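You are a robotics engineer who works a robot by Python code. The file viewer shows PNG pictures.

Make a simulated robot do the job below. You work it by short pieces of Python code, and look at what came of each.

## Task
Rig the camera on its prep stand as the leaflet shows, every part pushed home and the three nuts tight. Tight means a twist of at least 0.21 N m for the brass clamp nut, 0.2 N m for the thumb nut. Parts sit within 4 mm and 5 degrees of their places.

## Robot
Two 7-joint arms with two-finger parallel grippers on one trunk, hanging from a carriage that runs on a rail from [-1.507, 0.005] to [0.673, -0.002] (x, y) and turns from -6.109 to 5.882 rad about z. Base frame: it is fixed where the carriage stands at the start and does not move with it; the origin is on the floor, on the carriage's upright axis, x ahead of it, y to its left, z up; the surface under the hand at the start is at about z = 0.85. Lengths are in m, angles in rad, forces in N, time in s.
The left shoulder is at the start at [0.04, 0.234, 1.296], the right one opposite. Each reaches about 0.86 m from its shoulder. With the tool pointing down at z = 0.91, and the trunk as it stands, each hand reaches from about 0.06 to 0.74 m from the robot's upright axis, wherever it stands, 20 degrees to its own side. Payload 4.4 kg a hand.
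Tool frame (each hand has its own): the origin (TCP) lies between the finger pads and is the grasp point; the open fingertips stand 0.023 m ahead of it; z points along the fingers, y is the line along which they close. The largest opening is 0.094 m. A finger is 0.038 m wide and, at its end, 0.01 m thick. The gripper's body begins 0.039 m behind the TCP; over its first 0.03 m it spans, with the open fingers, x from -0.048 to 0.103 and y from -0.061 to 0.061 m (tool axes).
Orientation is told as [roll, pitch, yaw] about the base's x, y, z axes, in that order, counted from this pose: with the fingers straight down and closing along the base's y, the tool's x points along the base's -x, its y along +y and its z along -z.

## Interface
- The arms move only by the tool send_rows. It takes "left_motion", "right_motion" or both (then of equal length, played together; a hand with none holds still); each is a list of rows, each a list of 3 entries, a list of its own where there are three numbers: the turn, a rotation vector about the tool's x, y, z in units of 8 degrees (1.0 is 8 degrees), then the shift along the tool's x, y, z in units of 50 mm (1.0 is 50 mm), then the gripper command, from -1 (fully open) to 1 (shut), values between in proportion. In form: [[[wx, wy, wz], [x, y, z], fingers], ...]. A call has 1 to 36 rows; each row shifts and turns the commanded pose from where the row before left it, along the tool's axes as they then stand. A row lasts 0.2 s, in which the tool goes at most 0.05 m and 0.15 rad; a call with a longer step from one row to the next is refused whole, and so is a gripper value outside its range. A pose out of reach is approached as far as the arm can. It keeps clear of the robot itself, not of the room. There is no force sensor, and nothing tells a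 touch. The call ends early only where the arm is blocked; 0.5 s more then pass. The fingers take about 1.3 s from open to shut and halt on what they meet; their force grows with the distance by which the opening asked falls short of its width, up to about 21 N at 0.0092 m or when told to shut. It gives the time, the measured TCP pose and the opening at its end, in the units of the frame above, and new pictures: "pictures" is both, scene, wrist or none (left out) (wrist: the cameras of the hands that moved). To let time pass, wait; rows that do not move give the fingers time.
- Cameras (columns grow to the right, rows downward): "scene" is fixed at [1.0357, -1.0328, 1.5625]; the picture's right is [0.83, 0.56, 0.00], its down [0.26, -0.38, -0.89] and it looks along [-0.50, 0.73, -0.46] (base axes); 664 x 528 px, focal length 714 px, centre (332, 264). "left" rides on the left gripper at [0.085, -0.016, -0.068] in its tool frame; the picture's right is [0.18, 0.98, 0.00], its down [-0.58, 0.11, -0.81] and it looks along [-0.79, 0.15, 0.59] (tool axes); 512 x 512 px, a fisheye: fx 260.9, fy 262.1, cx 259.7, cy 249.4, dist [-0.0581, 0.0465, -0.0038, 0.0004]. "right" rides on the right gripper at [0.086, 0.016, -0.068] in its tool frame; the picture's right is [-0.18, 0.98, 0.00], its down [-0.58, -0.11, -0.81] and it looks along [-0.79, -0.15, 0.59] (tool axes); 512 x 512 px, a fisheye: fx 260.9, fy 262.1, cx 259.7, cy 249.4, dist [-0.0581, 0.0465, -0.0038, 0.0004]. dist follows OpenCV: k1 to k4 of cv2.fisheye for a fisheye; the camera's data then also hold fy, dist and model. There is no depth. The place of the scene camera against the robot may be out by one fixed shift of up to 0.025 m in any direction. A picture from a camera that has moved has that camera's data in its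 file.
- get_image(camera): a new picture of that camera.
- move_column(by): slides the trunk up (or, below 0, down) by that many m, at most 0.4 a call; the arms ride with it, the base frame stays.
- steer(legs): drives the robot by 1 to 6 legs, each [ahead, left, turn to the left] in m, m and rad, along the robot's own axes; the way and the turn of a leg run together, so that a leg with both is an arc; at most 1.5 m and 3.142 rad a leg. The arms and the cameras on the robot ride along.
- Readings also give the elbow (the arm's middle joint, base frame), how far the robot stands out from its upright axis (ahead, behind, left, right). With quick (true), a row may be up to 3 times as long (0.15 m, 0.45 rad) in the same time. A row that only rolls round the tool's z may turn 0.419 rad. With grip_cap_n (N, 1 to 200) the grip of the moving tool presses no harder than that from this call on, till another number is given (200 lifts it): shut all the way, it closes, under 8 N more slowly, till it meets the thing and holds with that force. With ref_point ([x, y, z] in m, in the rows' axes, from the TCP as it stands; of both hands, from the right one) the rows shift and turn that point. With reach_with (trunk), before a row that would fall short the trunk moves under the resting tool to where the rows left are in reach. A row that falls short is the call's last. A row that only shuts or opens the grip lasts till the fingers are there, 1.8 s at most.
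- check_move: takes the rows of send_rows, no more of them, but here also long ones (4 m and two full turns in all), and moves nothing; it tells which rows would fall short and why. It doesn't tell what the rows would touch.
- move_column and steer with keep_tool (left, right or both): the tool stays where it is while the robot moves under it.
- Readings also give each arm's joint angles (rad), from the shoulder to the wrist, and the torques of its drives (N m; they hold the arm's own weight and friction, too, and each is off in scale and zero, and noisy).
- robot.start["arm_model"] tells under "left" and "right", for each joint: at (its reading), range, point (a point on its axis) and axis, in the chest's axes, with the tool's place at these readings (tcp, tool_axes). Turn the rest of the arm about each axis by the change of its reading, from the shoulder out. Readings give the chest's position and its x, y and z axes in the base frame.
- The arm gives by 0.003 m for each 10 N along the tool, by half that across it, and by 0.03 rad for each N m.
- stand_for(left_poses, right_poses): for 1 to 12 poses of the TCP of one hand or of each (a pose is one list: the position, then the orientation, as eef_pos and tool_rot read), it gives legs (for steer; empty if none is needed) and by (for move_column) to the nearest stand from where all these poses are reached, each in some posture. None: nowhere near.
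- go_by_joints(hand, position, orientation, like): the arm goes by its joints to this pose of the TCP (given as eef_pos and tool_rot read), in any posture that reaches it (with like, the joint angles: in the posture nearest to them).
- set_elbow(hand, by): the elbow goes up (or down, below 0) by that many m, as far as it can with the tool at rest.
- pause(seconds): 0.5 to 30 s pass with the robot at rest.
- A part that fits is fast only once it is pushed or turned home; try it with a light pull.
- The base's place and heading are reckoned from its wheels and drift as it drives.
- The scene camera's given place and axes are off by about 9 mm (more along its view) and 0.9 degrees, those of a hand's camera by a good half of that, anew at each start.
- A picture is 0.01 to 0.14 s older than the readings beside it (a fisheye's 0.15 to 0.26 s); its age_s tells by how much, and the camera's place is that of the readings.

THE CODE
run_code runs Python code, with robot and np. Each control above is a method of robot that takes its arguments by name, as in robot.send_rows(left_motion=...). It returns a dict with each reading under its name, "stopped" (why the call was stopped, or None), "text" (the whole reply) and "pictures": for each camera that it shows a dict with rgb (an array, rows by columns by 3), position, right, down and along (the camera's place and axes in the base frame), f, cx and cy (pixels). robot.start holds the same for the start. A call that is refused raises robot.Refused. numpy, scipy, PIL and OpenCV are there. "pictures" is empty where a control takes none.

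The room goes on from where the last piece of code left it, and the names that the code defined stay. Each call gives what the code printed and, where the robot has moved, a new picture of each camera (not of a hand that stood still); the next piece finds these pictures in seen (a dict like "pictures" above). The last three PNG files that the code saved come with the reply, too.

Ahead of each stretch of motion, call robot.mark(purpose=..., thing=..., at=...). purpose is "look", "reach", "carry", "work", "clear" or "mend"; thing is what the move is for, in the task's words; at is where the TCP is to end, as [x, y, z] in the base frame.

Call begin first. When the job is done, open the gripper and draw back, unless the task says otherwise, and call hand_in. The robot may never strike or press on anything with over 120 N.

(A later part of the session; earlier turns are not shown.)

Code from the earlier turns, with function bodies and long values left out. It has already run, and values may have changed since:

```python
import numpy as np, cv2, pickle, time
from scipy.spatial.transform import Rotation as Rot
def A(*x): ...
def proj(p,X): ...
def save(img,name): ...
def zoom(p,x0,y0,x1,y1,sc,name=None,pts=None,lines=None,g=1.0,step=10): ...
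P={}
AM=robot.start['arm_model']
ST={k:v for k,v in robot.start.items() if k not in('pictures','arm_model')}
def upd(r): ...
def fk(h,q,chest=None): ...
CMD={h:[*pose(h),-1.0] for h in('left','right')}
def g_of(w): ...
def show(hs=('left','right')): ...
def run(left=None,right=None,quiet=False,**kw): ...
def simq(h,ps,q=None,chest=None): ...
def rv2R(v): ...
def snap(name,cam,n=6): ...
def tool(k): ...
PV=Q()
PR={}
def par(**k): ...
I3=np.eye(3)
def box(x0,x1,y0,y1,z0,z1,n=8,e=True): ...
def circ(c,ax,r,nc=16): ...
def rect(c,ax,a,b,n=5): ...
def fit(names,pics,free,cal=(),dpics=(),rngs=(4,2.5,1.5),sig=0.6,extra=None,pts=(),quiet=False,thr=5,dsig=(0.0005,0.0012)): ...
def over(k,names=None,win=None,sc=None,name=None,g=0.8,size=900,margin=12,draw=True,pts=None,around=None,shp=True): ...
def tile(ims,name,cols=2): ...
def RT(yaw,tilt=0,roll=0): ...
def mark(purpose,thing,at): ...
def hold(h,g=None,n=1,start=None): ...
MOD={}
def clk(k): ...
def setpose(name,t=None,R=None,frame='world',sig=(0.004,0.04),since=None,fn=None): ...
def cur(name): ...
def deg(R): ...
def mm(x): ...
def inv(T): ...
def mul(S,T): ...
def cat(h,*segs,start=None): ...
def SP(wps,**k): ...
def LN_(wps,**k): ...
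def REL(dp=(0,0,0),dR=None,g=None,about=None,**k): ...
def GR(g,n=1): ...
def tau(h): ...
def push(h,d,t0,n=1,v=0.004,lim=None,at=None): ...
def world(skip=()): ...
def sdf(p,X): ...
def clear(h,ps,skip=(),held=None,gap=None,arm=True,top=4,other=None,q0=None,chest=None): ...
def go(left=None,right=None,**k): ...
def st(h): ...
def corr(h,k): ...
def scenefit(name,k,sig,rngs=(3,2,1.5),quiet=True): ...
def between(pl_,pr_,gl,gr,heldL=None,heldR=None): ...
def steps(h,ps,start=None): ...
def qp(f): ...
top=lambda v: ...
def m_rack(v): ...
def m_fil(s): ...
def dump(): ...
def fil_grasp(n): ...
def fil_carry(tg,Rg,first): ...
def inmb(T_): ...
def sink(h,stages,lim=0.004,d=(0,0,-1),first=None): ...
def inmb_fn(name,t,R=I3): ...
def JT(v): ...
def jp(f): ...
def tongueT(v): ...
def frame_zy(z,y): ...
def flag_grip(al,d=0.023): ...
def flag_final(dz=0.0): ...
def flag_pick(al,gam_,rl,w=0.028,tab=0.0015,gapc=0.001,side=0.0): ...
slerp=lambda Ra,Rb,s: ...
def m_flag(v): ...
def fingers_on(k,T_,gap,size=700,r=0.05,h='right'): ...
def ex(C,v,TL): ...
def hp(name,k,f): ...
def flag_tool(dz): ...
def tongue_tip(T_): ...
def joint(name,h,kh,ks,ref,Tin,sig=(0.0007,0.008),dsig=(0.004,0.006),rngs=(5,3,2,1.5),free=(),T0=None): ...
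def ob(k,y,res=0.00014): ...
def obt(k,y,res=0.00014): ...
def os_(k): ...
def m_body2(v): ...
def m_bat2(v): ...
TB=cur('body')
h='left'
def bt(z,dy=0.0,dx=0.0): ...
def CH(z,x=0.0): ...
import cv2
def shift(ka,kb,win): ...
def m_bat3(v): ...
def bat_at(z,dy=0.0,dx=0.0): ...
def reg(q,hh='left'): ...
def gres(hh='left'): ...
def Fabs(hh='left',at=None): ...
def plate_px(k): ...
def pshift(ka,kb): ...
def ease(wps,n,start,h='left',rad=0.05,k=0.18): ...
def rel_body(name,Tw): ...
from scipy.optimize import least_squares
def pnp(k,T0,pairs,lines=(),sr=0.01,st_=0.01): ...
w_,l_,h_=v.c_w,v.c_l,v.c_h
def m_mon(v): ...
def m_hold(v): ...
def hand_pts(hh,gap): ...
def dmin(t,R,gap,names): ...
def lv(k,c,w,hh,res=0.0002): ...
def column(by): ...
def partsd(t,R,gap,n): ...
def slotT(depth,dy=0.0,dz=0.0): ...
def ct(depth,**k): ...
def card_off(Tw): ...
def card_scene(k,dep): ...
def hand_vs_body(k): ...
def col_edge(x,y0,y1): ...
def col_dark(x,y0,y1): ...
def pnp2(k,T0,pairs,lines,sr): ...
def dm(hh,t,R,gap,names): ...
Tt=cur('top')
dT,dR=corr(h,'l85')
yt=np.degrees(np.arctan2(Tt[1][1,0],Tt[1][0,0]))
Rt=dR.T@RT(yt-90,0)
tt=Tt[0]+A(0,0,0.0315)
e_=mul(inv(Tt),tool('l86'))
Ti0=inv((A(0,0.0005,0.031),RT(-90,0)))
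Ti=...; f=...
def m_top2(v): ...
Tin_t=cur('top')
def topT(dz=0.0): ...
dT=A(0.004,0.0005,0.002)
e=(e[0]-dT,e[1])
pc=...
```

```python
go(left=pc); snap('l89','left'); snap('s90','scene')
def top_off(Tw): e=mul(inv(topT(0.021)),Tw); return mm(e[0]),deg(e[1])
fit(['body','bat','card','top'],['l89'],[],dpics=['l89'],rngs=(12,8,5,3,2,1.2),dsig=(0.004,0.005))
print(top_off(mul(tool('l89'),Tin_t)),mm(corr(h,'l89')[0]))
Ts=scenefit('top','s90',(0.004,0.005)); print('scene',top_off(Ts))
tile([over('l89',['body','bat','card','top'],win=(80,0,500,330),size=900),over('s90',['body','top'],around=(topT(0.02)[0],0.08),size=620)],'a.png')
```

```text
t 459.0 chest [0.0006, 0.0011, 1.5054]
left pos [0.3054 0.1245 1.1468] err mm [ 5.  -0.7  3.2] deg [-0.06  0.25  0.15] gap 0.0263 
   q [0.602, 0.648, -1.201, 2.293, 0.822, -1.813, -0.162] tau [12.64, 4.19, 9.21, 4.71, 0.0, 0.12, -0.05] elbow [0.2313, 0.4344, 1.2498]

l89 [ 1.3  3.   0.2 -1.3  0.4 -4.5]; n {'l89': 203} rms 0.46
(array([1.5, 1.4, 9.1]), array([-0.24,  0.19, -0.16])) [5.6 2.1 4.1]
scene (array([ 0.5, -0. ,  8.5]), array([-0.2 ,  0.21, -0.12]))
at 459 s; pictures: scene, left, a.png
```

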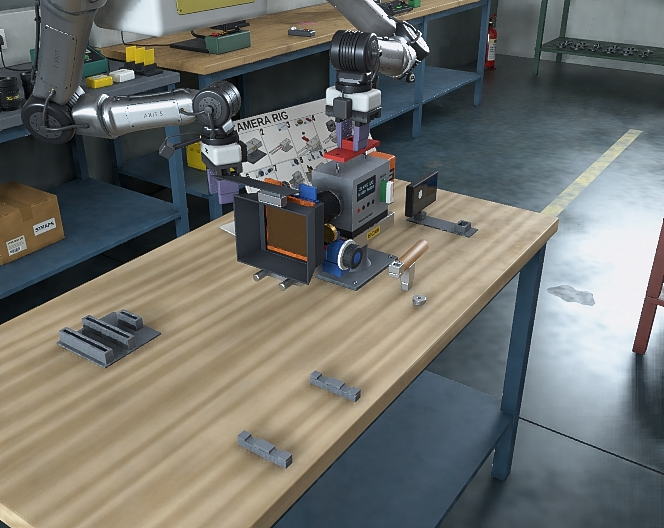

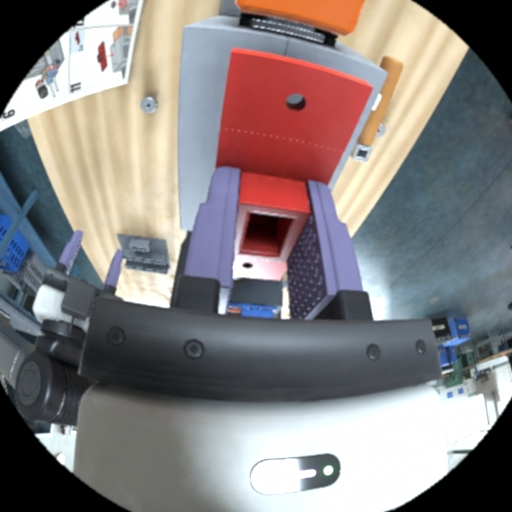

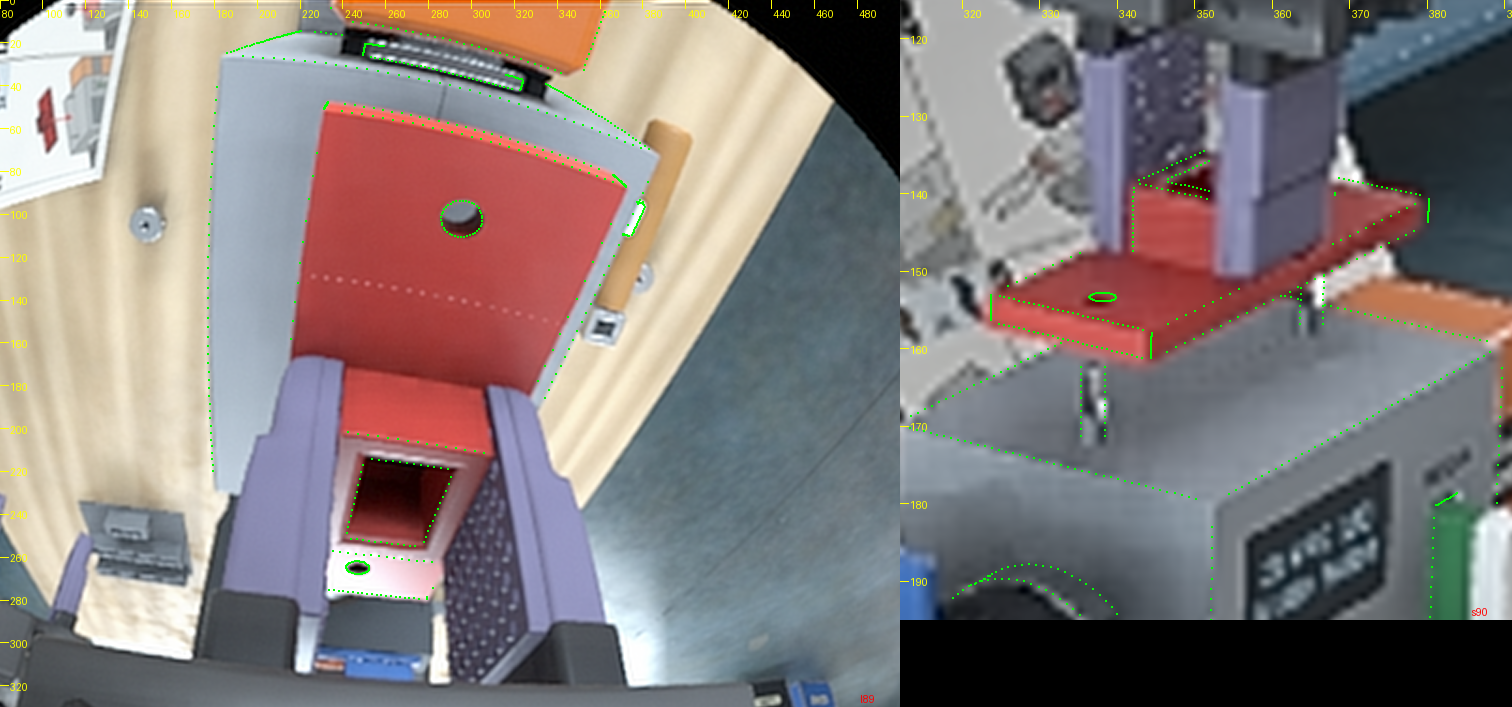

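```python
go(left=cat(h,REL((-0.0014,-0.0013,-0.0072),rv2R(np.radians(A(0.2,-0.15,0.15))),v=0.008)),quiet=True); t0=tau(h); st(h)
snap('l90','left'); P['l90']['d']=P['l89']['d'].copy()
fit(['body','bat','card','top'],['l90'],[],dpics=['l90'],rngs=(8,5,3,2,1.2),dsig=(0.004,0.005))
o=top_off(mul(tool('l90'),Tin_t)); print(o)
save(over('l90',['body','bat','card','top'],win=(160,10,410,200),size=900),'a.png')
if np.abs(o[0][:2]).max()<0.9:
    print(sink(h,[(0.004,0.004),(0.004,0.004),(0.005,0.005)],lim=0.003))
```

```text
z [ 302.5  122.3 1137.9] err [ 3.5 -1.6  1.5] [-0.2   0.4   0.12] F [0. 0. 0.] q7 -0.166 tau7 0.03 gap 0.0263 t 459.6

l90 [ 2.1  1.5  3.6 -0.4  1.9 -5.2]; n {'l90': 184} rms 0.53
(array([ 0.1, -2.3,  4.2]), array([-0.2 ,  0.28, -0.1 ]))
at 460 s; pictures: scene, left, a.png
```

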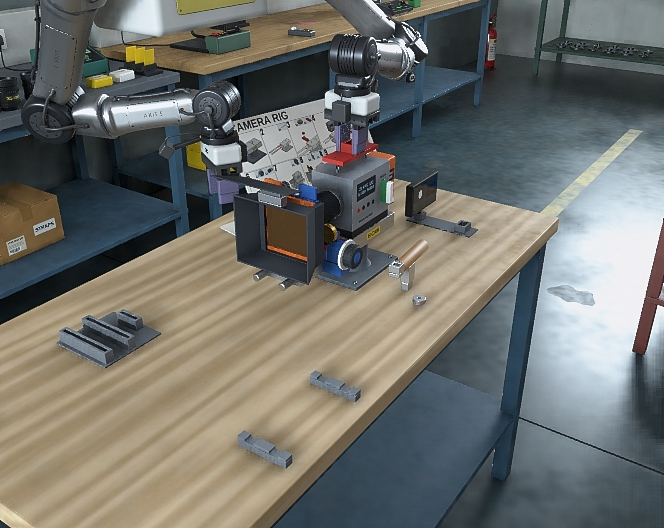

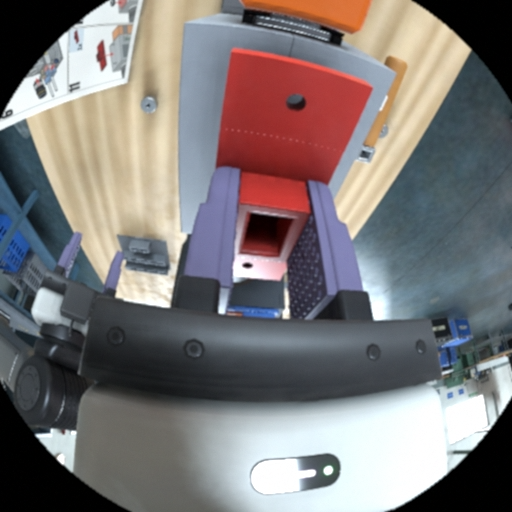

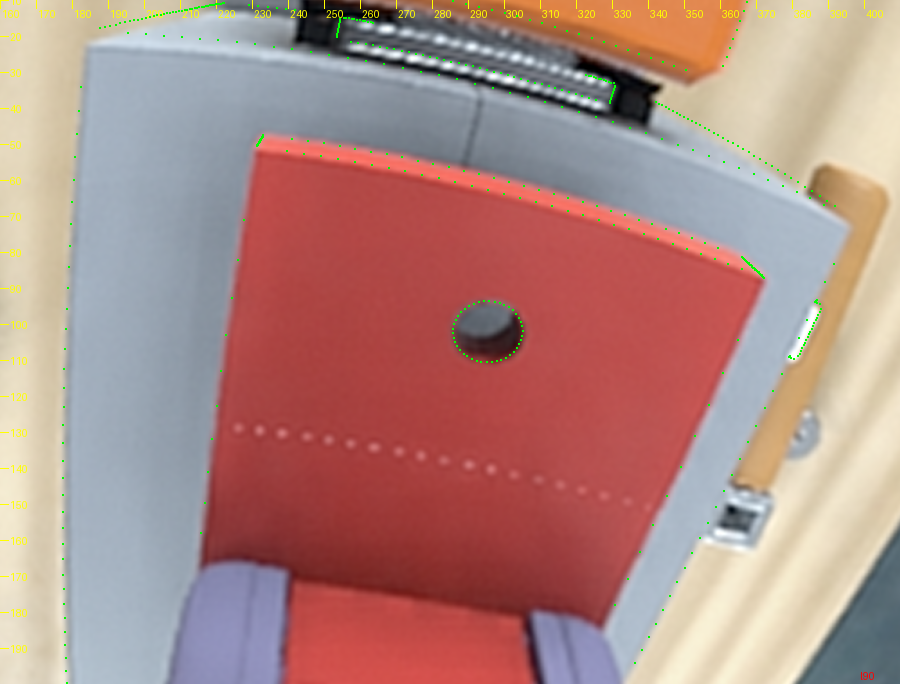

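```python
P['l90']['d']=P['l89']['d'].copy()
pts=[('l90',hp('body','l90',lambda v:(-v.c_w,v.c_l,v.c_h)),A(183.6,22.3),0.3),('l90',hp('body','l90',lambda v:(v.c_w,v.c_l,v.c_h)),A(395.5,73),0.3)]
fit(['body','top'],['l90'],[],dpics=['l90'],rngs=(1.2,1.5,2,1.2),dsig=(0.004,0.005),pts=pts)
o=top_off(mul(tool('l90'),Tin_t)); print(o)
snap('s91','scene'); Ts=scenefit('top','s91',(0.004,0.005)); print('scene',top_off(Ts))
Tw=mul(tool('l90'),Tin_t)
st_=mul(TB,(A(0,PV.c_s2,PV.c_h+PV.c_sh),I3))[0]; print('stud top px',proj(P['l90'],st_),'hole bottom px',proj(P['l90'],mul(Tw,(A(0,PV.p_hy,0),I3))[0]))
tile([over('l90',['body','bat','card','top'],win=(160,10,410,200),size=900),zoom(P['l90'],278,86,312,118,20,g=0.7)],'a.png')
```

```text
l90 [ 2.   3.   3.8  0.1 -1.2 -6.4]; n {'l90': 151} rms 0.49
(array([-0. , -0.7,  4.5]), array([-0.17,  0.11, -0.16]))
scene (array([-1.3, -2. ,  1.8]), array([-0.16,  0.11, -0.03]))
stud top px [292.5678  89.1013] hole bottom px [293.2918  95.2881]
at 460 s; pictures: a.png
```

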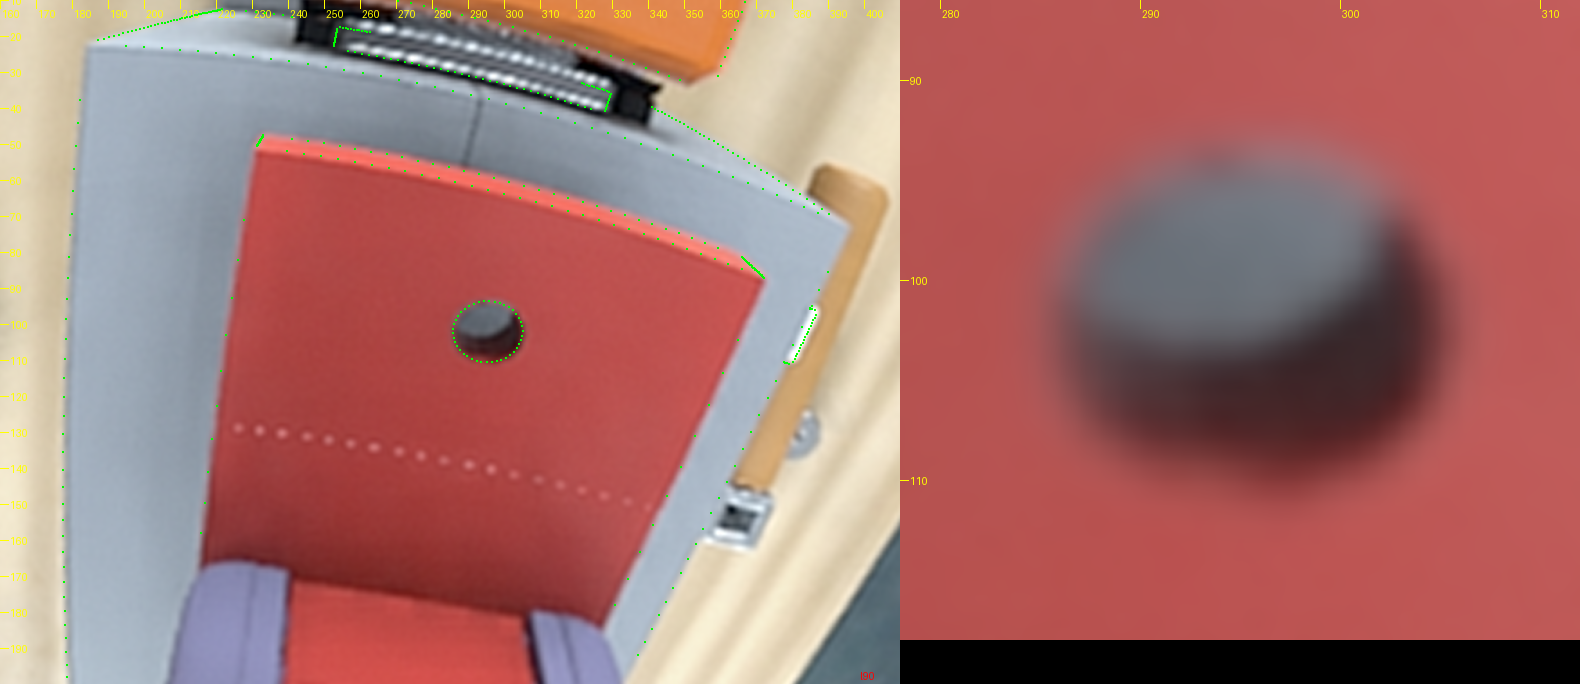

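```python
im=cv2.GaussianBlur(P['l90']['rgb'].astype(float),(0,0),0.7)
def row_edge(y,x0,x1): g=np.linalg.norm(np.diff(im[y,x0:x1],axis=0),axis=1); i=g.argmax(); a,b,c=g[i-1],g[i],g[min(i+1,len(g)-1)]; return A(x0+i+0.5+0.5*(a-c)/(a-2*b+c),y)
EL=((-w_,l_,h_),(-w_,-l_,h_)); ER=((w_,l_,h_),(w_,-l_,h_))
lines=[(*EL,row_edge(y,x-5,x+5),0.4) for x,y in((182,40),(179,100),(179,160),(180,220))]+[(*ER,row_edge(y,x-6,x+5),0.4) for x,y in((349,171),(337,190))]
print([l[2] for l in lines])
pairs=[((-w_,l_,h_),A(183.6,22.3),0.5),((w_,l_,h_),A(395.5,73),0.5)]
TBx=pnp2('l90',TB,pairs,lines,0.004); e_=mul(inv(mul(TBx,(A(0,(PV.c_s1+PV.c_s2)/2,PV.c_h+0.021),I3))),mul(tool('l90'),Tin_t)); print(mm(e_[0]),deg(e_[1]))
```

```text
[array([181.9645,  40.    ]), array([178.392, 100.   ]), array([177.6124, 160.    ]), array([179.432, 220.   ]), array([348.4283, 171.    ]), array([338.661, 190.   ])]
res [-0.1 -0.1  0.5  0.3  0.  -0.2 -0.3  0.7 -0.2 -0.4] d [ 0.  -0.3  0.2 -2.2  0.  -0.1]
[-0.1 -0.8  4.3] [-0.05  0.11 -0.16]
at 460 s; pictures: none, as the robot has not moved
```

```python
mark('work','top plate',CMD[h][0]+A(0,0,-0.026))
run(left=cat(h,REL((0.0001,0.0007,-0.004),v=0.005)),quiet=True); st(h)
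ok=sink(h,[(0.003,0.004),(0.004,0.004),(0.005,0.005)],lim=0.003); print(ok)
snap('l91','left')
```

```text
z [ 304.1  123.1 1135.1] err [ 5.  -1.5  2.7] [-0.26  0.23  0.12] F [ 0.6  0.1 -0.7] q7 -0.175 tau7 -0.04 gap 0.0263 t 460.2
z [ 305.1  122.7 1131.4] err [ 6.  -1.9  2. ] [-0.37  0.22  0.12] F [ 0.6  0.2 -0.1] q7 -0.178 tau7 -0.05 gap 0.0263 t 460.8
z [ 304.1  122.5 1129.6] err [ 5.  -2.1  4.2] [-0.26  0.23  0.12] F [ 0.8  0.1 -0.7] q7 -0.182 tau7 -0.06 gap 0.0263 t 461.3
z [ 303.2  123.2 1123.4] err [ 4.1 -1.4  3. ] [-0.26  0.4   0.12] F [-1.  -0.2  0. ] q7 -0.188 tau7 -0.09 gap 0.0263 t 461.9
True
at 462 s; pictures: scene, left
```

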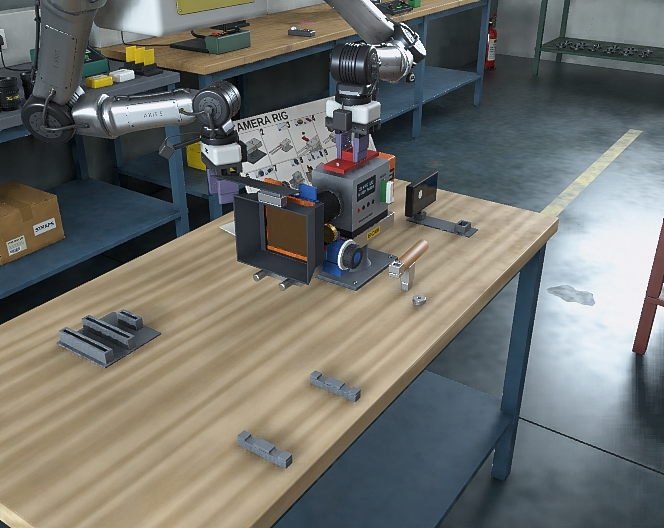

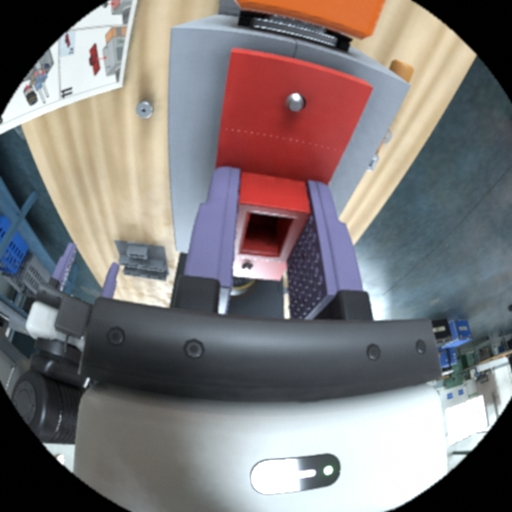

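```python
run(left=cat(h,REL((0,0,-0.006),v=0.006)),quiet=True); st(h)
push(h,(0,0,-0.002),t0,n=5,v=0.004,lim=11)
snap('l92','left'); snap('s92','scene'); P['l92']['d']=A(0.001,0.003,0.002,0,0,-0.005)
fit(['body','top'],['l92'],[],dpics=['l92'],rngs=(8,5,3,2,1.2),dsig=(0.004,0.005))
e_=mul(inv(topT(0)),mul(tool('l92'),Tin_t)); print(mm(e_[0]),deg(e_[1]))
Ts=scenefit('top','s92',(0.004,0.005)); e_=mul(inv(topT(0)),Ts); print('scene',mm(e_[0]),deg(e_[1]))
tile([over('l92',['body','top'],win=(140,0,440,300),size=700),over('s92',['body','top'],around=(topT(0.0)[0],0.08),size=700)],'a.png')
```

```text
z [ 304.4  122.8 1117.1] err [ 5.3 -1.8  2.7] [-0.26  0.22  0.23] F [-2.4 -0.2  4.1] q7 -0.194 tau7 -0.03 gap 0.0263 t 462.3
pos [ 304.4  122.8 1117.1] err [ 5.3 -1.8  4.7] [-0.26  0.11  0.23] F [-3.4 -0.3  8.8] gap 0.0263
pos [ 304.3  122.8 1117. ] err [ 5.2 -1.8  6.6] [-0.31 -0.06  0.17] F [-1.8  0.5 11.7] gap 0.0263

l92 [ 0.4  1.7  0.4  0.5  2.2 -6.1]; n {'l92': 152} rms 0.51
[ 0.7 -0.7  0.4] [-0.13 -0.08 -0.12]
scene [ 0.2 -0.7  0.1] [ 0.   -0.14  0.01]
at 463 s; pictures: scene, left, a.png
```

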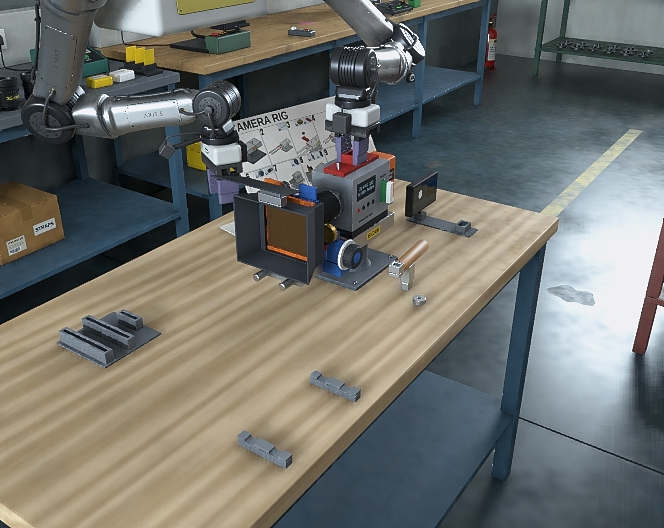

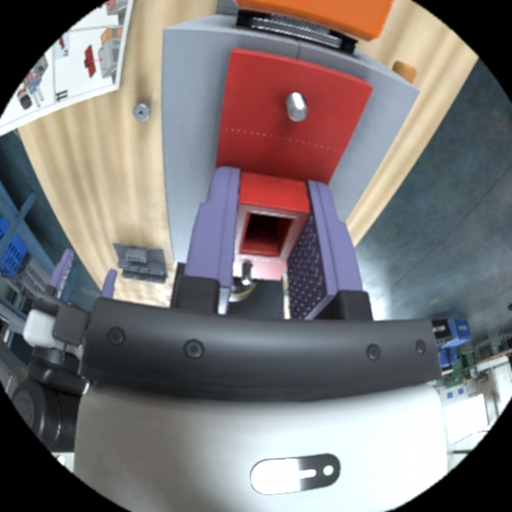

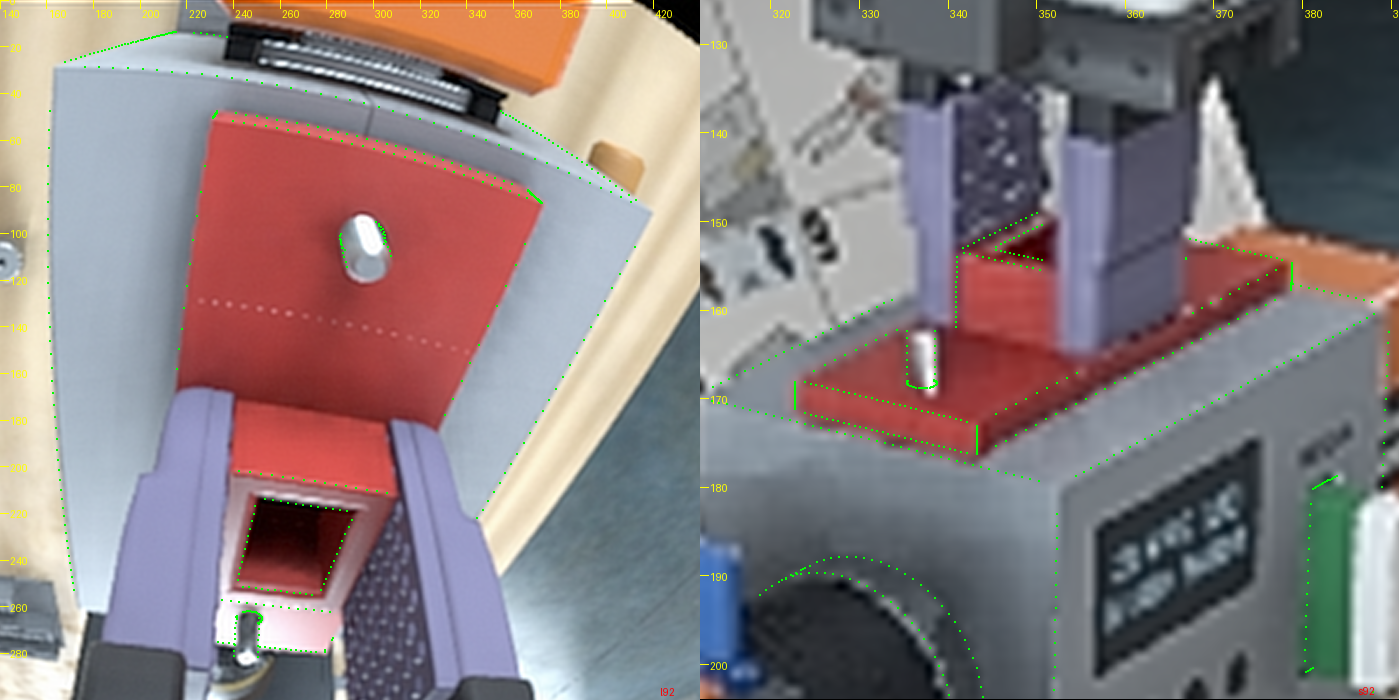

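```python
setpose('top',*topT(0.0002),sig=(0.0005,0.003))
h='left'; pa=cat(h,REL((0.001,0,0.0045),v=0.005),GR(g_of(0.04)))
t,R,g=pa[-1]; n1=cur('n1')[0]; n2=cur('n2')[0]; dTl=A(0.005,0.0,0.002); dTr=A(0,0.001,0.001)
pl=cat(h,SP([[t+A(0,0,0.035),R,g],[A(0.41,0.105,1.15),RT(-55,0),g],[A(0.49,0.082,1.05),RT(-8,0),g],[n1-dTl+A(0.002,0,0.095),RT(0,0),g]],v=0.04,wv=0.14,rad=0.03),start=pa[-1])
pr=cat('right',SP([[A(0.14,0.02,1.0),RT(95,0),g_of(0.04)],[n2-dTr+A(0,0,0.075),RT(110,0),g_of(0.04)]],v=0.02,wv=0.1))
print(len(pl),len(pr)); clear('left',[(a+dTl,b,c) for a,b,c in pl],top=6); clear('right',pr,top=6)
n=max(len(pl),len(pr)); pl+=[pl[-1]]*(n-len(pl)); pr=[CMD['right']]*(n-len(pr))+pr; between(pl[::2],pr[::2],0.04,0.04)
```

```text
14 11
left [('body/arm', 3.0, 13), ('top/arm', 4.7, 13), ('top/hand', 14.1, 0), ('han/hand', 16.5, 13), ('bat/arm', 21.1, 13), ('body/hand', 28.1, 1)] ik 0.0 [ 0.54  0.17 -0.92  1.13  0.53 -1.39  0.71]
right [('n2/hand', 37.8, 10), ('leaflet/hand', 39.3, 10), ('stand/hand', 45.1, 10), ('body/hand', 47.6, 10), ('clamp/hand', 51.0, 10), ('table/hand', 51.5, 10)] ik 0.0 [-0.31 -0.04 -0.86  1.67 -0.26 -1.49 -1.07]
between [150, 177, 202, 198, 176, 180, 178]
at 463 s; pictures: none, as the robot has not moved
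```

```python
def ik3(hh,t,R,q3,q,chest=None):
    rg=np.array(AM[hh]['range'])
    def f(x):
        qq=np.insert(x,2,q3); tt,RR=fk(hh,qq,chest)[:2]; return np.concatenate([(tt-t)*5,Rot.from_matrix(RR@R.T).as_rotvec()])
    lo,hi=np.delete(rg[:,0],2)+0.02,np.delete(rg[:,1],2)-0.02
    o=least_squares(f,np.clip(np.delete(q,2),lo+1e-3,hi-1e-3),bounds=(lo,hi)); return np.insert(o.x,2,q3),np.linalg.norm(o.fun)
Wd=world(('n1','n2'))
def armd(hh,q,chest=None,names=('body','top','bat','leaflet','flag','card','hood','mb','lens')):
    pts=fk(hh,q,chest)[2]; X=np.linspace(pts[3],pts[5],20); rad=np.linspace(0.075,0.048,20)
    return min((round(min((sdf(p,X)-rad).min() for p in Wd[n])*1000),n) for n in names),mm(pts[3])
tg_=n1+A(0.002,0,0.0235); q=np.array([0.54,0.17,-0.92,1.13,0.53,-1.39,0.71])
for cx,cz in((0,1.505),(0.08,1.505),(0.08,1.56),(0.15,1.56),(0.15,1.6)):
    for q3 in(-0.9,-1.3,-1.7,-2.1):
        qq,e_=ik3('left',tg_,RT(0,0),q3,q,CH(cz,cx)); print(cx,cz,np.round(qq,2),round(e_,3),armd('left',qq,CH(cz,cx)))
```

```text
0 1.505 [ 0.55  0.05 -0.9   0.77  0.5  -1.15  0.59] 0.0 ((-26, 'body'), array([ 252.8,  228.1, 1195. ]))
0 1.505 [ 0.68  0.12 -1.3   0.77  0.81 -1.05  0.74] 0.0 ((-7, 'body'), array([ 282.5,  247. , 1217.9]))
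0 1.505 [ 0.82  0.13 -1.7   0.77  1.12 -0.92  0.85] 0.0 ((14, 'body'), array([ 312.5,  249.9, 1246.2]))
0 1.505 [ 0.96  0.08 -2.1   0.77  1.46 -0.76  0.91] 0.0 ((33, 'body'), array([ 338.4,  236.3, 1276. ]))
0.08 1.505 [ 0.35  0.17 -0.9   1.16  0.39 -1.27  0.73] 0.0 ((-40, 'body'), array([ 265.3,  274. , 1160.6]))
0.08 1.505 [ 0.54  0.27 -1.3   1.16  0.65 -1.15  0.96] 0.0 ((-5, 'body'), array([ 316.9,  303.9, 1192.4]))
0.08 1.505 [ 0.75  0.28 -1.7   1.16  0.89 -0.99  1.15] 0.0 ((31, 'body'), array([ 368. ,  308.2, 1232.1]))
0.08 1.505 [ 0.95  0.22 -2.1   1.16  1.11 -0.79  1.31] 0.0 ((59, 'card'), array([ 413.4,  287.2, 1275.6]))
0.08 1.56 [ 0.38  0.08 -0.9   0.86  0.39 -1.07  0.66] 0.0 ((-9, 'body'), array([ 276.3,  238.4, 1218.1]))
0.08 1.56 [ 0.52  0.15 -1.3   0.86  0.67 -0.98  0.85] 0.0 ((12, 'body'), array([ 313.8,  259.9, 1238.8]))
0.08 1.56 [ 0.68  0.16 -1.7   0.86  0.93 -0.85  1.01] 0.0 ((35, 'body'), array([ 352.1,  263.1, 1265.5]))
0.08 1.56 [ 0.83  0.11 -2.1   0.86  1.22 -0.69  1.13] 0.0 ((55, 'body'), array([ 386.2,  247.8, 1294.6]))
0.15 1.56 [ 0.21  0.16 -0.9   1.13  0.29 -1.15  0.76] 0.0 ((-15, 'body'), array([ 286.4,  270.3, 1198.5]))
0.15 1.56 [ 0.39  0.26 -1.3   1.13  0.52 -1.05  1.01] 0.0 ((15, 'body'), array([ 340.5,  299.4, 1221.7]))
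0.15 1.56 [ 0.6   0.27 -1.7   1.13  0.73 -0.92  1.22] 0.0 ((48, 'body'), array([ 395.3,  303.6, 1252.7]))
0.15 1.56 [ 0.79  0.2  -2.1   1.13  0.92 -0.75  1.44] 0.0 ((69, 'card'), array([ 445.1,  283.1, 1288. ]))
0.15 1.6 [ 0.24  0.09 -0.9   0.88  0.29 -0.99  0.72] 0.0 ((8, 'body'), array([ 299.5,  241.9, 1240.5]))
0.15 1.6 [ 0.39  0.16 -1.3   0.88  0.54 -0.91  0.93] 0.0 ((28, 'body'), array([ 340.8,  264.3, 1257. ]))
0.15 1.6 [ 0.55  0.17 -1.7   0.88  0.77 -0.8   1.12] 0.0 ((51, 'body'), array([ 383.8,  267.6, 1279.5]))
0.15 1.6 [ 0.71  0.12 -2.1   0.88  1.01 -0.66  1.3 ] 0.0 ((69, 'body'), array([ 422.8,  251.7, 1305.2]))
at 463 s; pictures: none, as the robot has not moved
```

```python
hv=n1-dTl+A(0.0,0,0.185)
pl=cat(h,SP([[t+A(0,0,0.035),R,g],[A(0.41,0.105,1.145),RT(-50,0),g],[hv,RT(0,0),g]],v=0.04,wv=0.14,rad=0.03),start=pa[-1])
QQ=simq('left',pa+pl); qh=QQ[-1][0]; print(len(pl),np.round(qh,2),[armd('left',x[0])[0] for x in QQ[-6:]],armd('left',qh)[1])
pdn=cat(h,LN_([[tg_-dTl,RT(0,0),g]],v=0.02),start=pl[-1])
for q3 in(-1.7,-2.0,-2.3):
    qq,_=ik3('left',hv,RT(0,0),q3,qh); QD=simq('left',pdn,qq); print(np.round(qq,2),armd('left',qq),'->',np.round(QD[-1][0],2),armd('left',QD[-1][0]))
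```

```text
13 [ 0.55  0.24 -0.88  1.44  0.56 -1.64  0.8 ] [(95, 'body'), (83, 'body'), (71, 'body'), (60, 'body'), (50, 'body'), (40, 'body')] [ 250.9  302.2 1201.1]
[ 1.05  0.38 -1.7   1.44  1.11 -1.21  1.18] ((120, 'body'), array([ 350.9,  346.7, 1324.3])) -> [ 0.82  0.13 -1.72  0.79  1.12 -0.91  0.88] ((12, 'body'), array([ 312.4,  252.7, 1246.2]))
[ 1.24  0.33 -2.    1.44  1.28 -1.02  1.27] ((128, 'body'), array([ 380.5,  330.8, 1375.2])) -> [ 0.92  0.1  -1.99  0.79  1.34 -0.8   0.93] ((25, 'body'), array([ 331.3,  244.5, 1267. ]))
[ 1.41  0.23 -2.3   1.44  1.48 -0.8   1.32] ((128, 'body'), array([ 403.4,  296. , 1426.1])) -> [ 1.    0.05 -2.25  0.79  1.58 -0.69  0.94] ((35, 'body'), array([ 346.1,  229.5, 1286.2]))
at 463 s; pictures: none, as the robot has not moved
```

```python
mark('clear','top plate',pl[1][0]); run(left=pa,quiet=True)
pr=cat('right',SP([[A(0.14,0.02,1.0),RT(95,0),g_of(0.04)],[n2-dTr+A(0,0,0.075),RT(110,0),g_of(0.04)]],v=0.02,wv=0.1))
n=max(len(pl),len(pr)); pl+=[pl[-1]]*(n-len(pl)); pr=[CMD['right']]*(n-len(pr))+pr
mark('reach','thumb nuts',tg_); run(left=pl,right=pr)
r=robot.set_elbow(hand='left',by=0.2); upd(r); print(r['stopped']); show(('left',))
snap('l93','left'); snap('r95','right'); snap('s93','scene')
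q=np.array(ST['left_joint angles']); QD=simq('left',cat('left',LN_([[tg_-dTl,RT(0,0),g]],v=0.02)),q); print(np.round(QD[-1][0],2),armd('left',QD[-1][0]))
```

```text
t 467.2 chest [0.0006, 0.0011, 1.505]
left pos [0.4946 0.0782 1.0351] err mm [ 3.6 -2.   0.6] deg [-0.17  0.34  0.23] gap 0.0406 
   q [0.623, 0.284, -0.995, 1.429, 0.668, -1.588, 0.866] tau [16.99, 0.33, 8.66, 5.26, 0.06, 0.28, -0.07] elbow [0.2695, 0.3138, 1.2191]
right pos [0.1529 0.0499 0.9271] err mm [ 1.  -1.8  1.6] deg [0.32 0.3  0.07] gap 0.0397 
   q [-0.302, -0.03, -0.867, 1.672, -0.241, -1.499, -1.065] tau [-0.19, -6.36, -1.98, 6.61, 0.1, 0.04, 0.0] elbow [-0.0521, -0.1965, 1.1417]
None
left pos [0.496  0.0786 1.0352] err mm [ 5.  -1.6  0.7] deg [-0.17  0.34  0.12] gap 0.0406 
   q [1.379, 0.25, -2.236, 1.428, 1.457, -0.845, 1.288] tau [21.17, 1.27, 9.73, -0.87, -0.07, 0.06, -0.08] elbow [0.3977, 0.3034, 1.4182]
[ 0.99  0.06 -2.21  0.79  1.54 -0.71  0.94] ((34, 'body'), array([ 343.5,  232.6, 1282.8]))
at 469 s; pictures: scene, right, left
```

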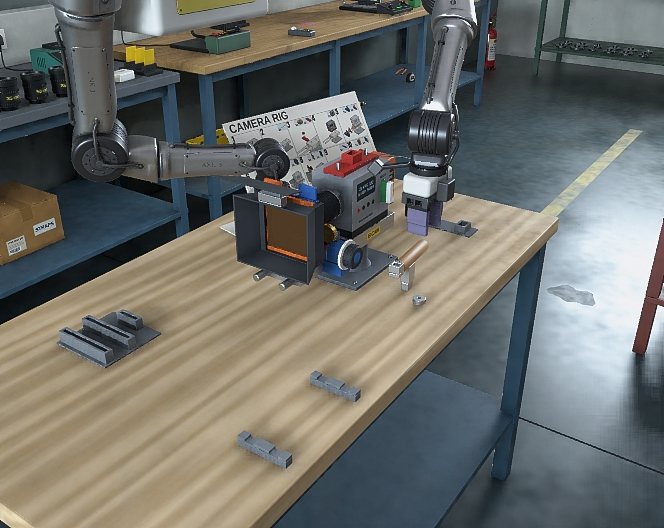

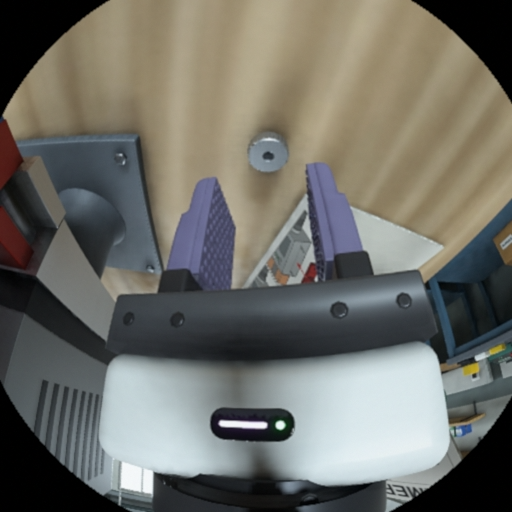

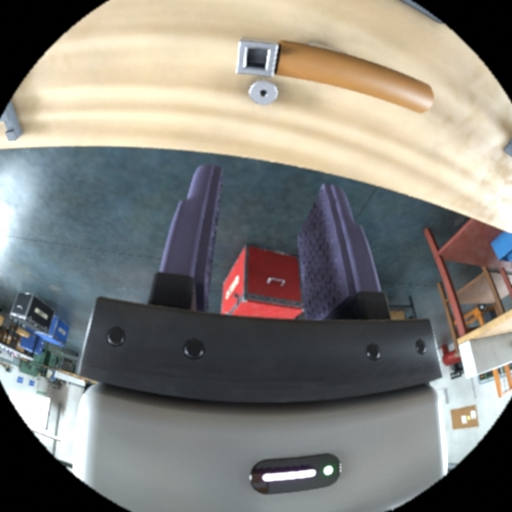

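```python
fit(['han','n1'],['l93'],[],dpics=['l93'],rngs=(7,5,3,2,1.2),dsig=(0.004,0.003)); dTl,dRl=corr('left','l93'); print(mm(dTl),deg(dRl))
fit(['n2','stand'],['r95'],['nt_r','nt_h','n2x','n2y'],dpics=['r95'],rngs=(7,5,3,2,1.2),dsig=(0.004,0.004)); dTr,dRr=corr('right','r95'); print(mm(dTr),deg(dRr))
n1=cur('n1')[0]; n2=cur('n2')[0]
g=g_of(0.04)
pl=cat('left',LN_([[n1-dTl+A(0.002,0,0.0735),dRl.T@RT(0,0),g]],v=0.028))
pr=cat('right',LN_([[n2-dTr+A(0,0,0.035),dRr.T@RT(110,0),g]],v=0.012))
clear('left',[(a+dTl,b,c) for a,b,c in pl],top=4); 
go(left=pl,right=pr); snap('l94','left'); snap('r96','right'); snap('s94','scene')
fit(['han','n1'],['l94'],[],dpics=['l94'],rngs=(7,5,3,2,1.2),dsig=(0.004,0.003)); dTl,dRl=corr('left','l94'); print(mm(dTl),deg(dRl),mm(tool('l94')[0]-n1))
fit(['n2','stand'],['r96'],[],dpics=['r96'],rngs=(7,5,3,2,1.2),dsig=(0.004,0.004)); dTr,dRr=corr('right','r96'); print(mm(dTr),deg(dRr),mm(tool('r96')[0]-n2))
tile([over('l94',['han','n1'],win=(180,40,460,230),size=800),over('r96',['n2','stand'],win=(100,120,360,300),size=700)],'a.png')
```

```text
l93 [ 2.1 -0.7  4.5  2.   2.1 -0.1]; n {'l93': 127} rms 0.57
[ 6.4 -2.1  6.4] [-0.02  0.39  0.02]
n2x=152.3(0.3) n2y=54.5(0.6) nt_r=12.8(0.2) nt_h=9.7(0.8)
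r95 [ 1.   1.5 -0.6 -0.4  2.8  0.1]; n {'r95': 121} rms 0.44
[2.  0.2 2. ] [0.26 0.49 0.03]
left [('han/hand', 16.4, 3), ('body/hand', 31.0, 0), ('knob/hand', 41.0, 4), ('n1/hand', 41.4, 4)] ik 0.0 [ 1.13  0.14 -2.24  1.05  1.47 -0.74  1.11]
t 471.1 chest [0.0006, 0.0004, 1.5044]
left pos [0.4944 0.0795 0.9215] err mm [ 2.8 -2.8  2.9] deg [-0.37  0.22  0.13] gap 0.0406 
   q [1.082, 0.171, -2.136, 1.049, 1.384, -0.791, 1.103] tau [21.11, 0.78, 8.16, -0.3, -0.12, 0.2, -0.01] elbow [0.363, 0.2691, 1.3121]
right pos [0.1501 0.0534 0.8864] err mm [-0.2 -0.9  1.8] deg [0.36 0.04 0.04] gap 0.0397 
   q [-0.278, -0.044, -0.866, 1.525, -0.246, -1.375, -1.033] tau [-0.53, -5.96, -2.16, 6.34, 0.0, -0.06, 0.0] elbow [-0.0427, -0.1952, 1.1388]

l94 [ 1.1  0.3  0.8 -1.4  0.2 -2. ]; n {'l94': 72} rms 0.5
[ 4.3 -1.6  3.7] [-0.3   0.18 -0.09] [-0.1  0.4 70.7]

r96 [ 1.6  1.9 -0.7  0.2  0.2  2.7]; n {'r96': 92} rms 0.51
[1.7 1.6 2.3] [0.36 0.09 0.18] [-0.3  1.4 35.3]
at 471 s; pictures: scene, right, left, a.png
```

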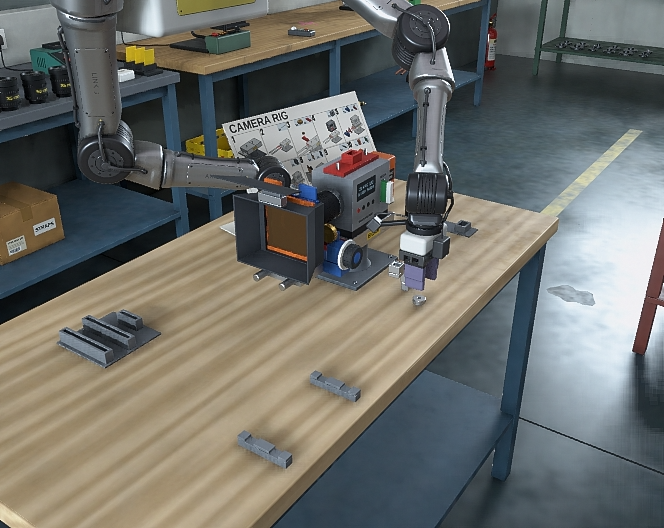

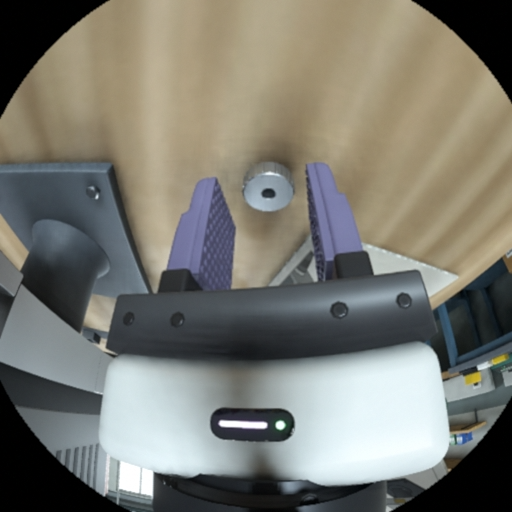

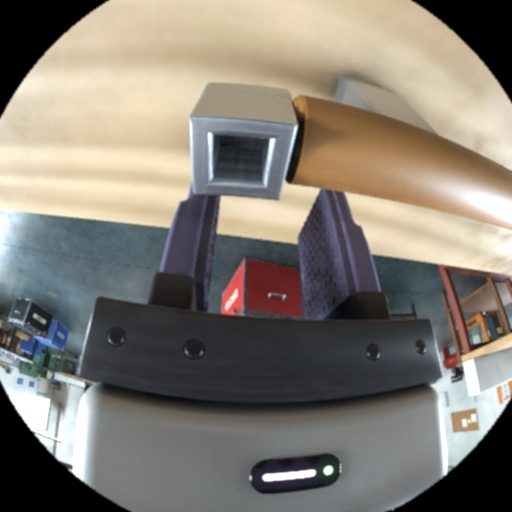

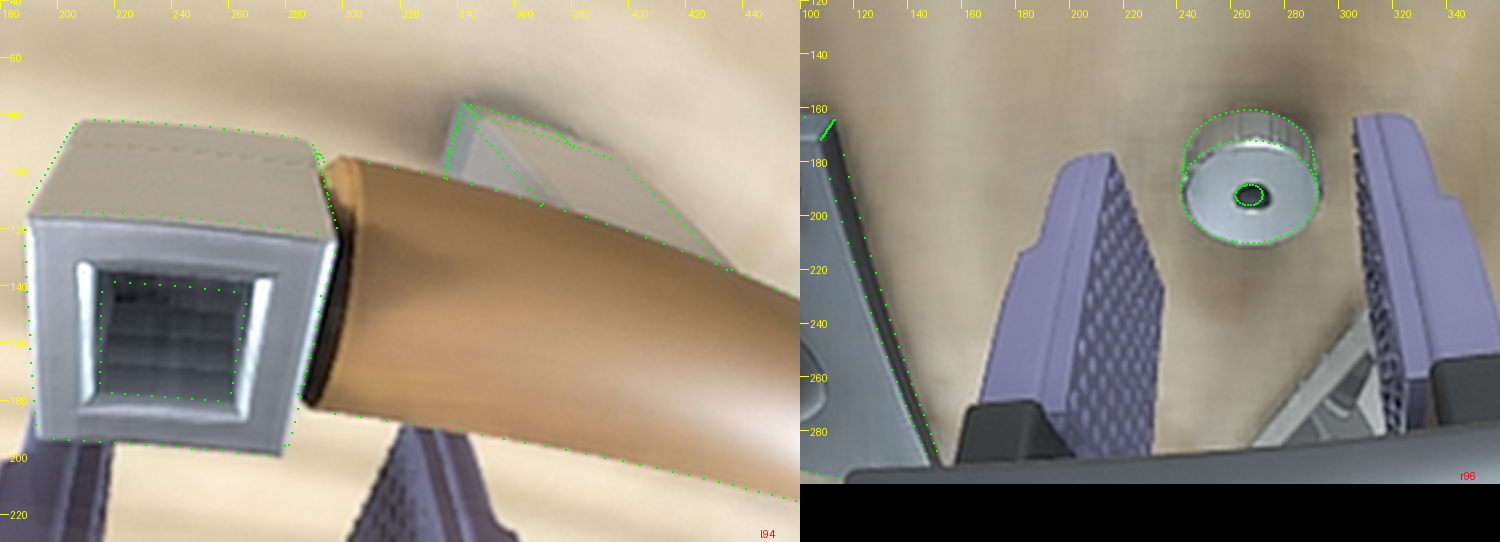

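```python
PR['nt_h']=(0.010,0.003); PR['nt_hr']=(0.003,0.001)
fit(['n2','stand'],['r94','r95','r96','l92','l90'],['nt_r','nt_h','nt_hr','n2x','n2y'],dpics=['r95','r96'],rngs=(3,2,1.2),dsig=(0.003,0.003))
fit(['n1','han'],['l93','l58','l79','l71','l64','s94','s93','l94'],['n1x','n1y','h_sw','h_hw','h_s1','h_sy','h_s0'],dpics=['l93','l94'],rngs=(3,2,1.2),dsig=(0.003,0.003))
n1=cur('n1')[0]; n2=cur('n2')[0]; print(mm(n1),mm(n2))
dTl,dRl=corr('left','l94'); print(mm(dTl),deg(dRl),mm(tool('l94')[0]-n1)); dTr,dRr=corr('right','r96'); print(mm(dTr),deg(dRr),mm(tool('r96')[0]-n2))
def handlines(k,hh,kh,gap,**kw):
    t,R=tool(kh); X=[]
    for s in(-1,1):
        for x in(-0.019,0.019): X+=[t+R@A(x,s*(gap/2+dy),0.023) for dy in(0,0.01)]
    return np.array(X)
X=handlines('s94','left','l94',0.0406)
tile([over('l93',['han','n1'],win=(225,30,305,115),size=600),over('s94',['han','n1'],around=(n1+A(-0.01,0,0.04),0.07),size=700,pts=X)],'a.png')
clear('left',[(n1+A(0.001,0,z),RT(0,0),g) for z in(0.05,0.035,0.0235)],top=4,arm=False)
```

```text
n2x=151.4(0.2) n2y=54.2(0.2) nt_r=13.0(0.1) nt_h=10.4(0.3) nt_hr=3.2(0.1)
r95 [ 0.9  1.6 -0.4  0.7  4.2 -1.2]; r96 [ 1.1  1.7 -0.1  0.9  1.3  1.5]; n {'r94': 107, 'r95': 126, 'r96': 95, 'l92': 35, 'l90': 38} rms 0.48
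h_sy=-54.7(0.1) h_sw=11.5(0.1) h_s0=57.7(0.3) h_s1=81.6(0.2) h_hw=6.2(0.1) n1x=497.8(0.2) n1y=78.3(0.2)
l93 [ 2.  -0.5  5.  -1.   0.9  0.1]; l94 [ 1.6  0.6  0.1  1.2 -0.5  0.8]; n {'l93': 134, 'l58': 128, 'l79': 118, 'l71': 39, 'l64': 50, 's94': 66, 's93': 136, 'l94': 81} rms 0.51
[497.8  78.3 851.5] [151.4  54.2 851.5]
[ 4.8 -1.4  3. ] [-0.15  0.14  0.07] [-1.5  2.6 70.1]
[1.3 1.3 2.8] [0.4  0.16 0.11] [ 0.1  1.4 35.9]
left [('table/hand', 1.0, 2), ('n1/hand', 7.0, 2), ('han/hand', 10.1, 2), ('stand/hand', 30.5, 1)] ik 0
at 471 s; pictures: a.png
```

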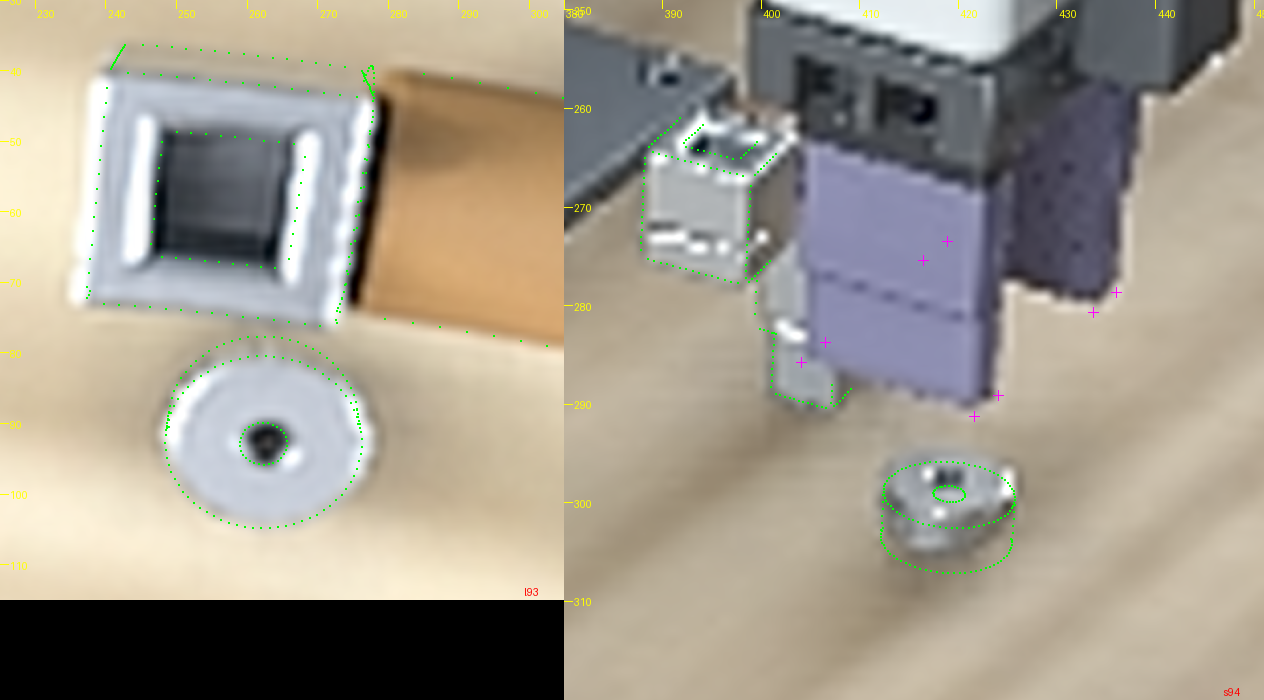

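```python
g=g_of(0.036)
al=n1-dTl+A(0.0005,0,0.0245); ar=n2-dTr+A(0,0,0.0245)
pl=cat('left',LN_([[al+A(0,0,0.008),CMD['left'][1],g]],v=0.02),LN_([[al,CMD['left'][1],g]],v=0.005))
pr=cat('right',LN_([[ar,dRr.T@RT(110,0),g]],v=0.003)); n=max(len(pl),len(pr)); pl+=[pl[-1]]*(n-len(pl)); pr+=[pr[-1]]*(n-len(pr))
go(left=pl,right=pr); T0={hh:tau(hh) for hh in CMD}
snap('l95','left'); snap('r97','right'); snap('s95','scene')
P['l95']['d']=P['l94']['d'].copy()
fit(['n2','stand'],['r97'],[],dpics=['r97'],rngs=(7,5,3,2,1.2),dsig=(0.004,0.003)); print(mm(tool('r97')[0]-n2))
X=handlines('s95','left','l95',0.036)
tile([over('l95',['han','n1'],win=(0,0,512,400),size=700),over('s95',['han','n1'],around=(n1+A(-0.01,0,0.04),0.07),size=600,pts=X),over('r97',['n2','stand'],win=(100,120,360,300),size=700)],'a.png')
print(mm(tool('l95')[0]-n1), Fabs())
```

```text
t 472.3 chest [0.0007, 0.0005, 1.5045]
left pos [0.4988 0.0772 0.8751] err mm [ 5.3 -2.5  2.1] deg [-0.37  0.34  0.19] gap 0.0354 
   q [0.953, 0.082, -2.082, 0.778, 1.443, -0.763, 0.922] tau [19.25, -0.76, 7.16, -0.44, 0.02, 0.22, -0.01] elbow [0.3375, 0.237, 1.2756]
right pos [0.1503 0.0535 0.875 ] err mm [0.1 0.6 1.8] deg [0.2  0.21 0.06] gap 0.0355 
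   q [-0.265, -0.049, -0.862, 1.478, -0.239, -1.347, -1.028] tau [0.05, -6.55, -2.13, 6.5, 0.0, -0.16, -0.01] elbow [-0.0373, -0.1895, 1.1383]

r97 [ 0.3  0.5 -1.2  0.1 -1.9  1.2]; n {'r97': 70} rms 0.5
[-1.1  0.1 22.4]
[ 2.2 -0.5 24.2] [ 2.9  3.  -0.4]
at 472 s; pictures: scene, right, left, a.png
```

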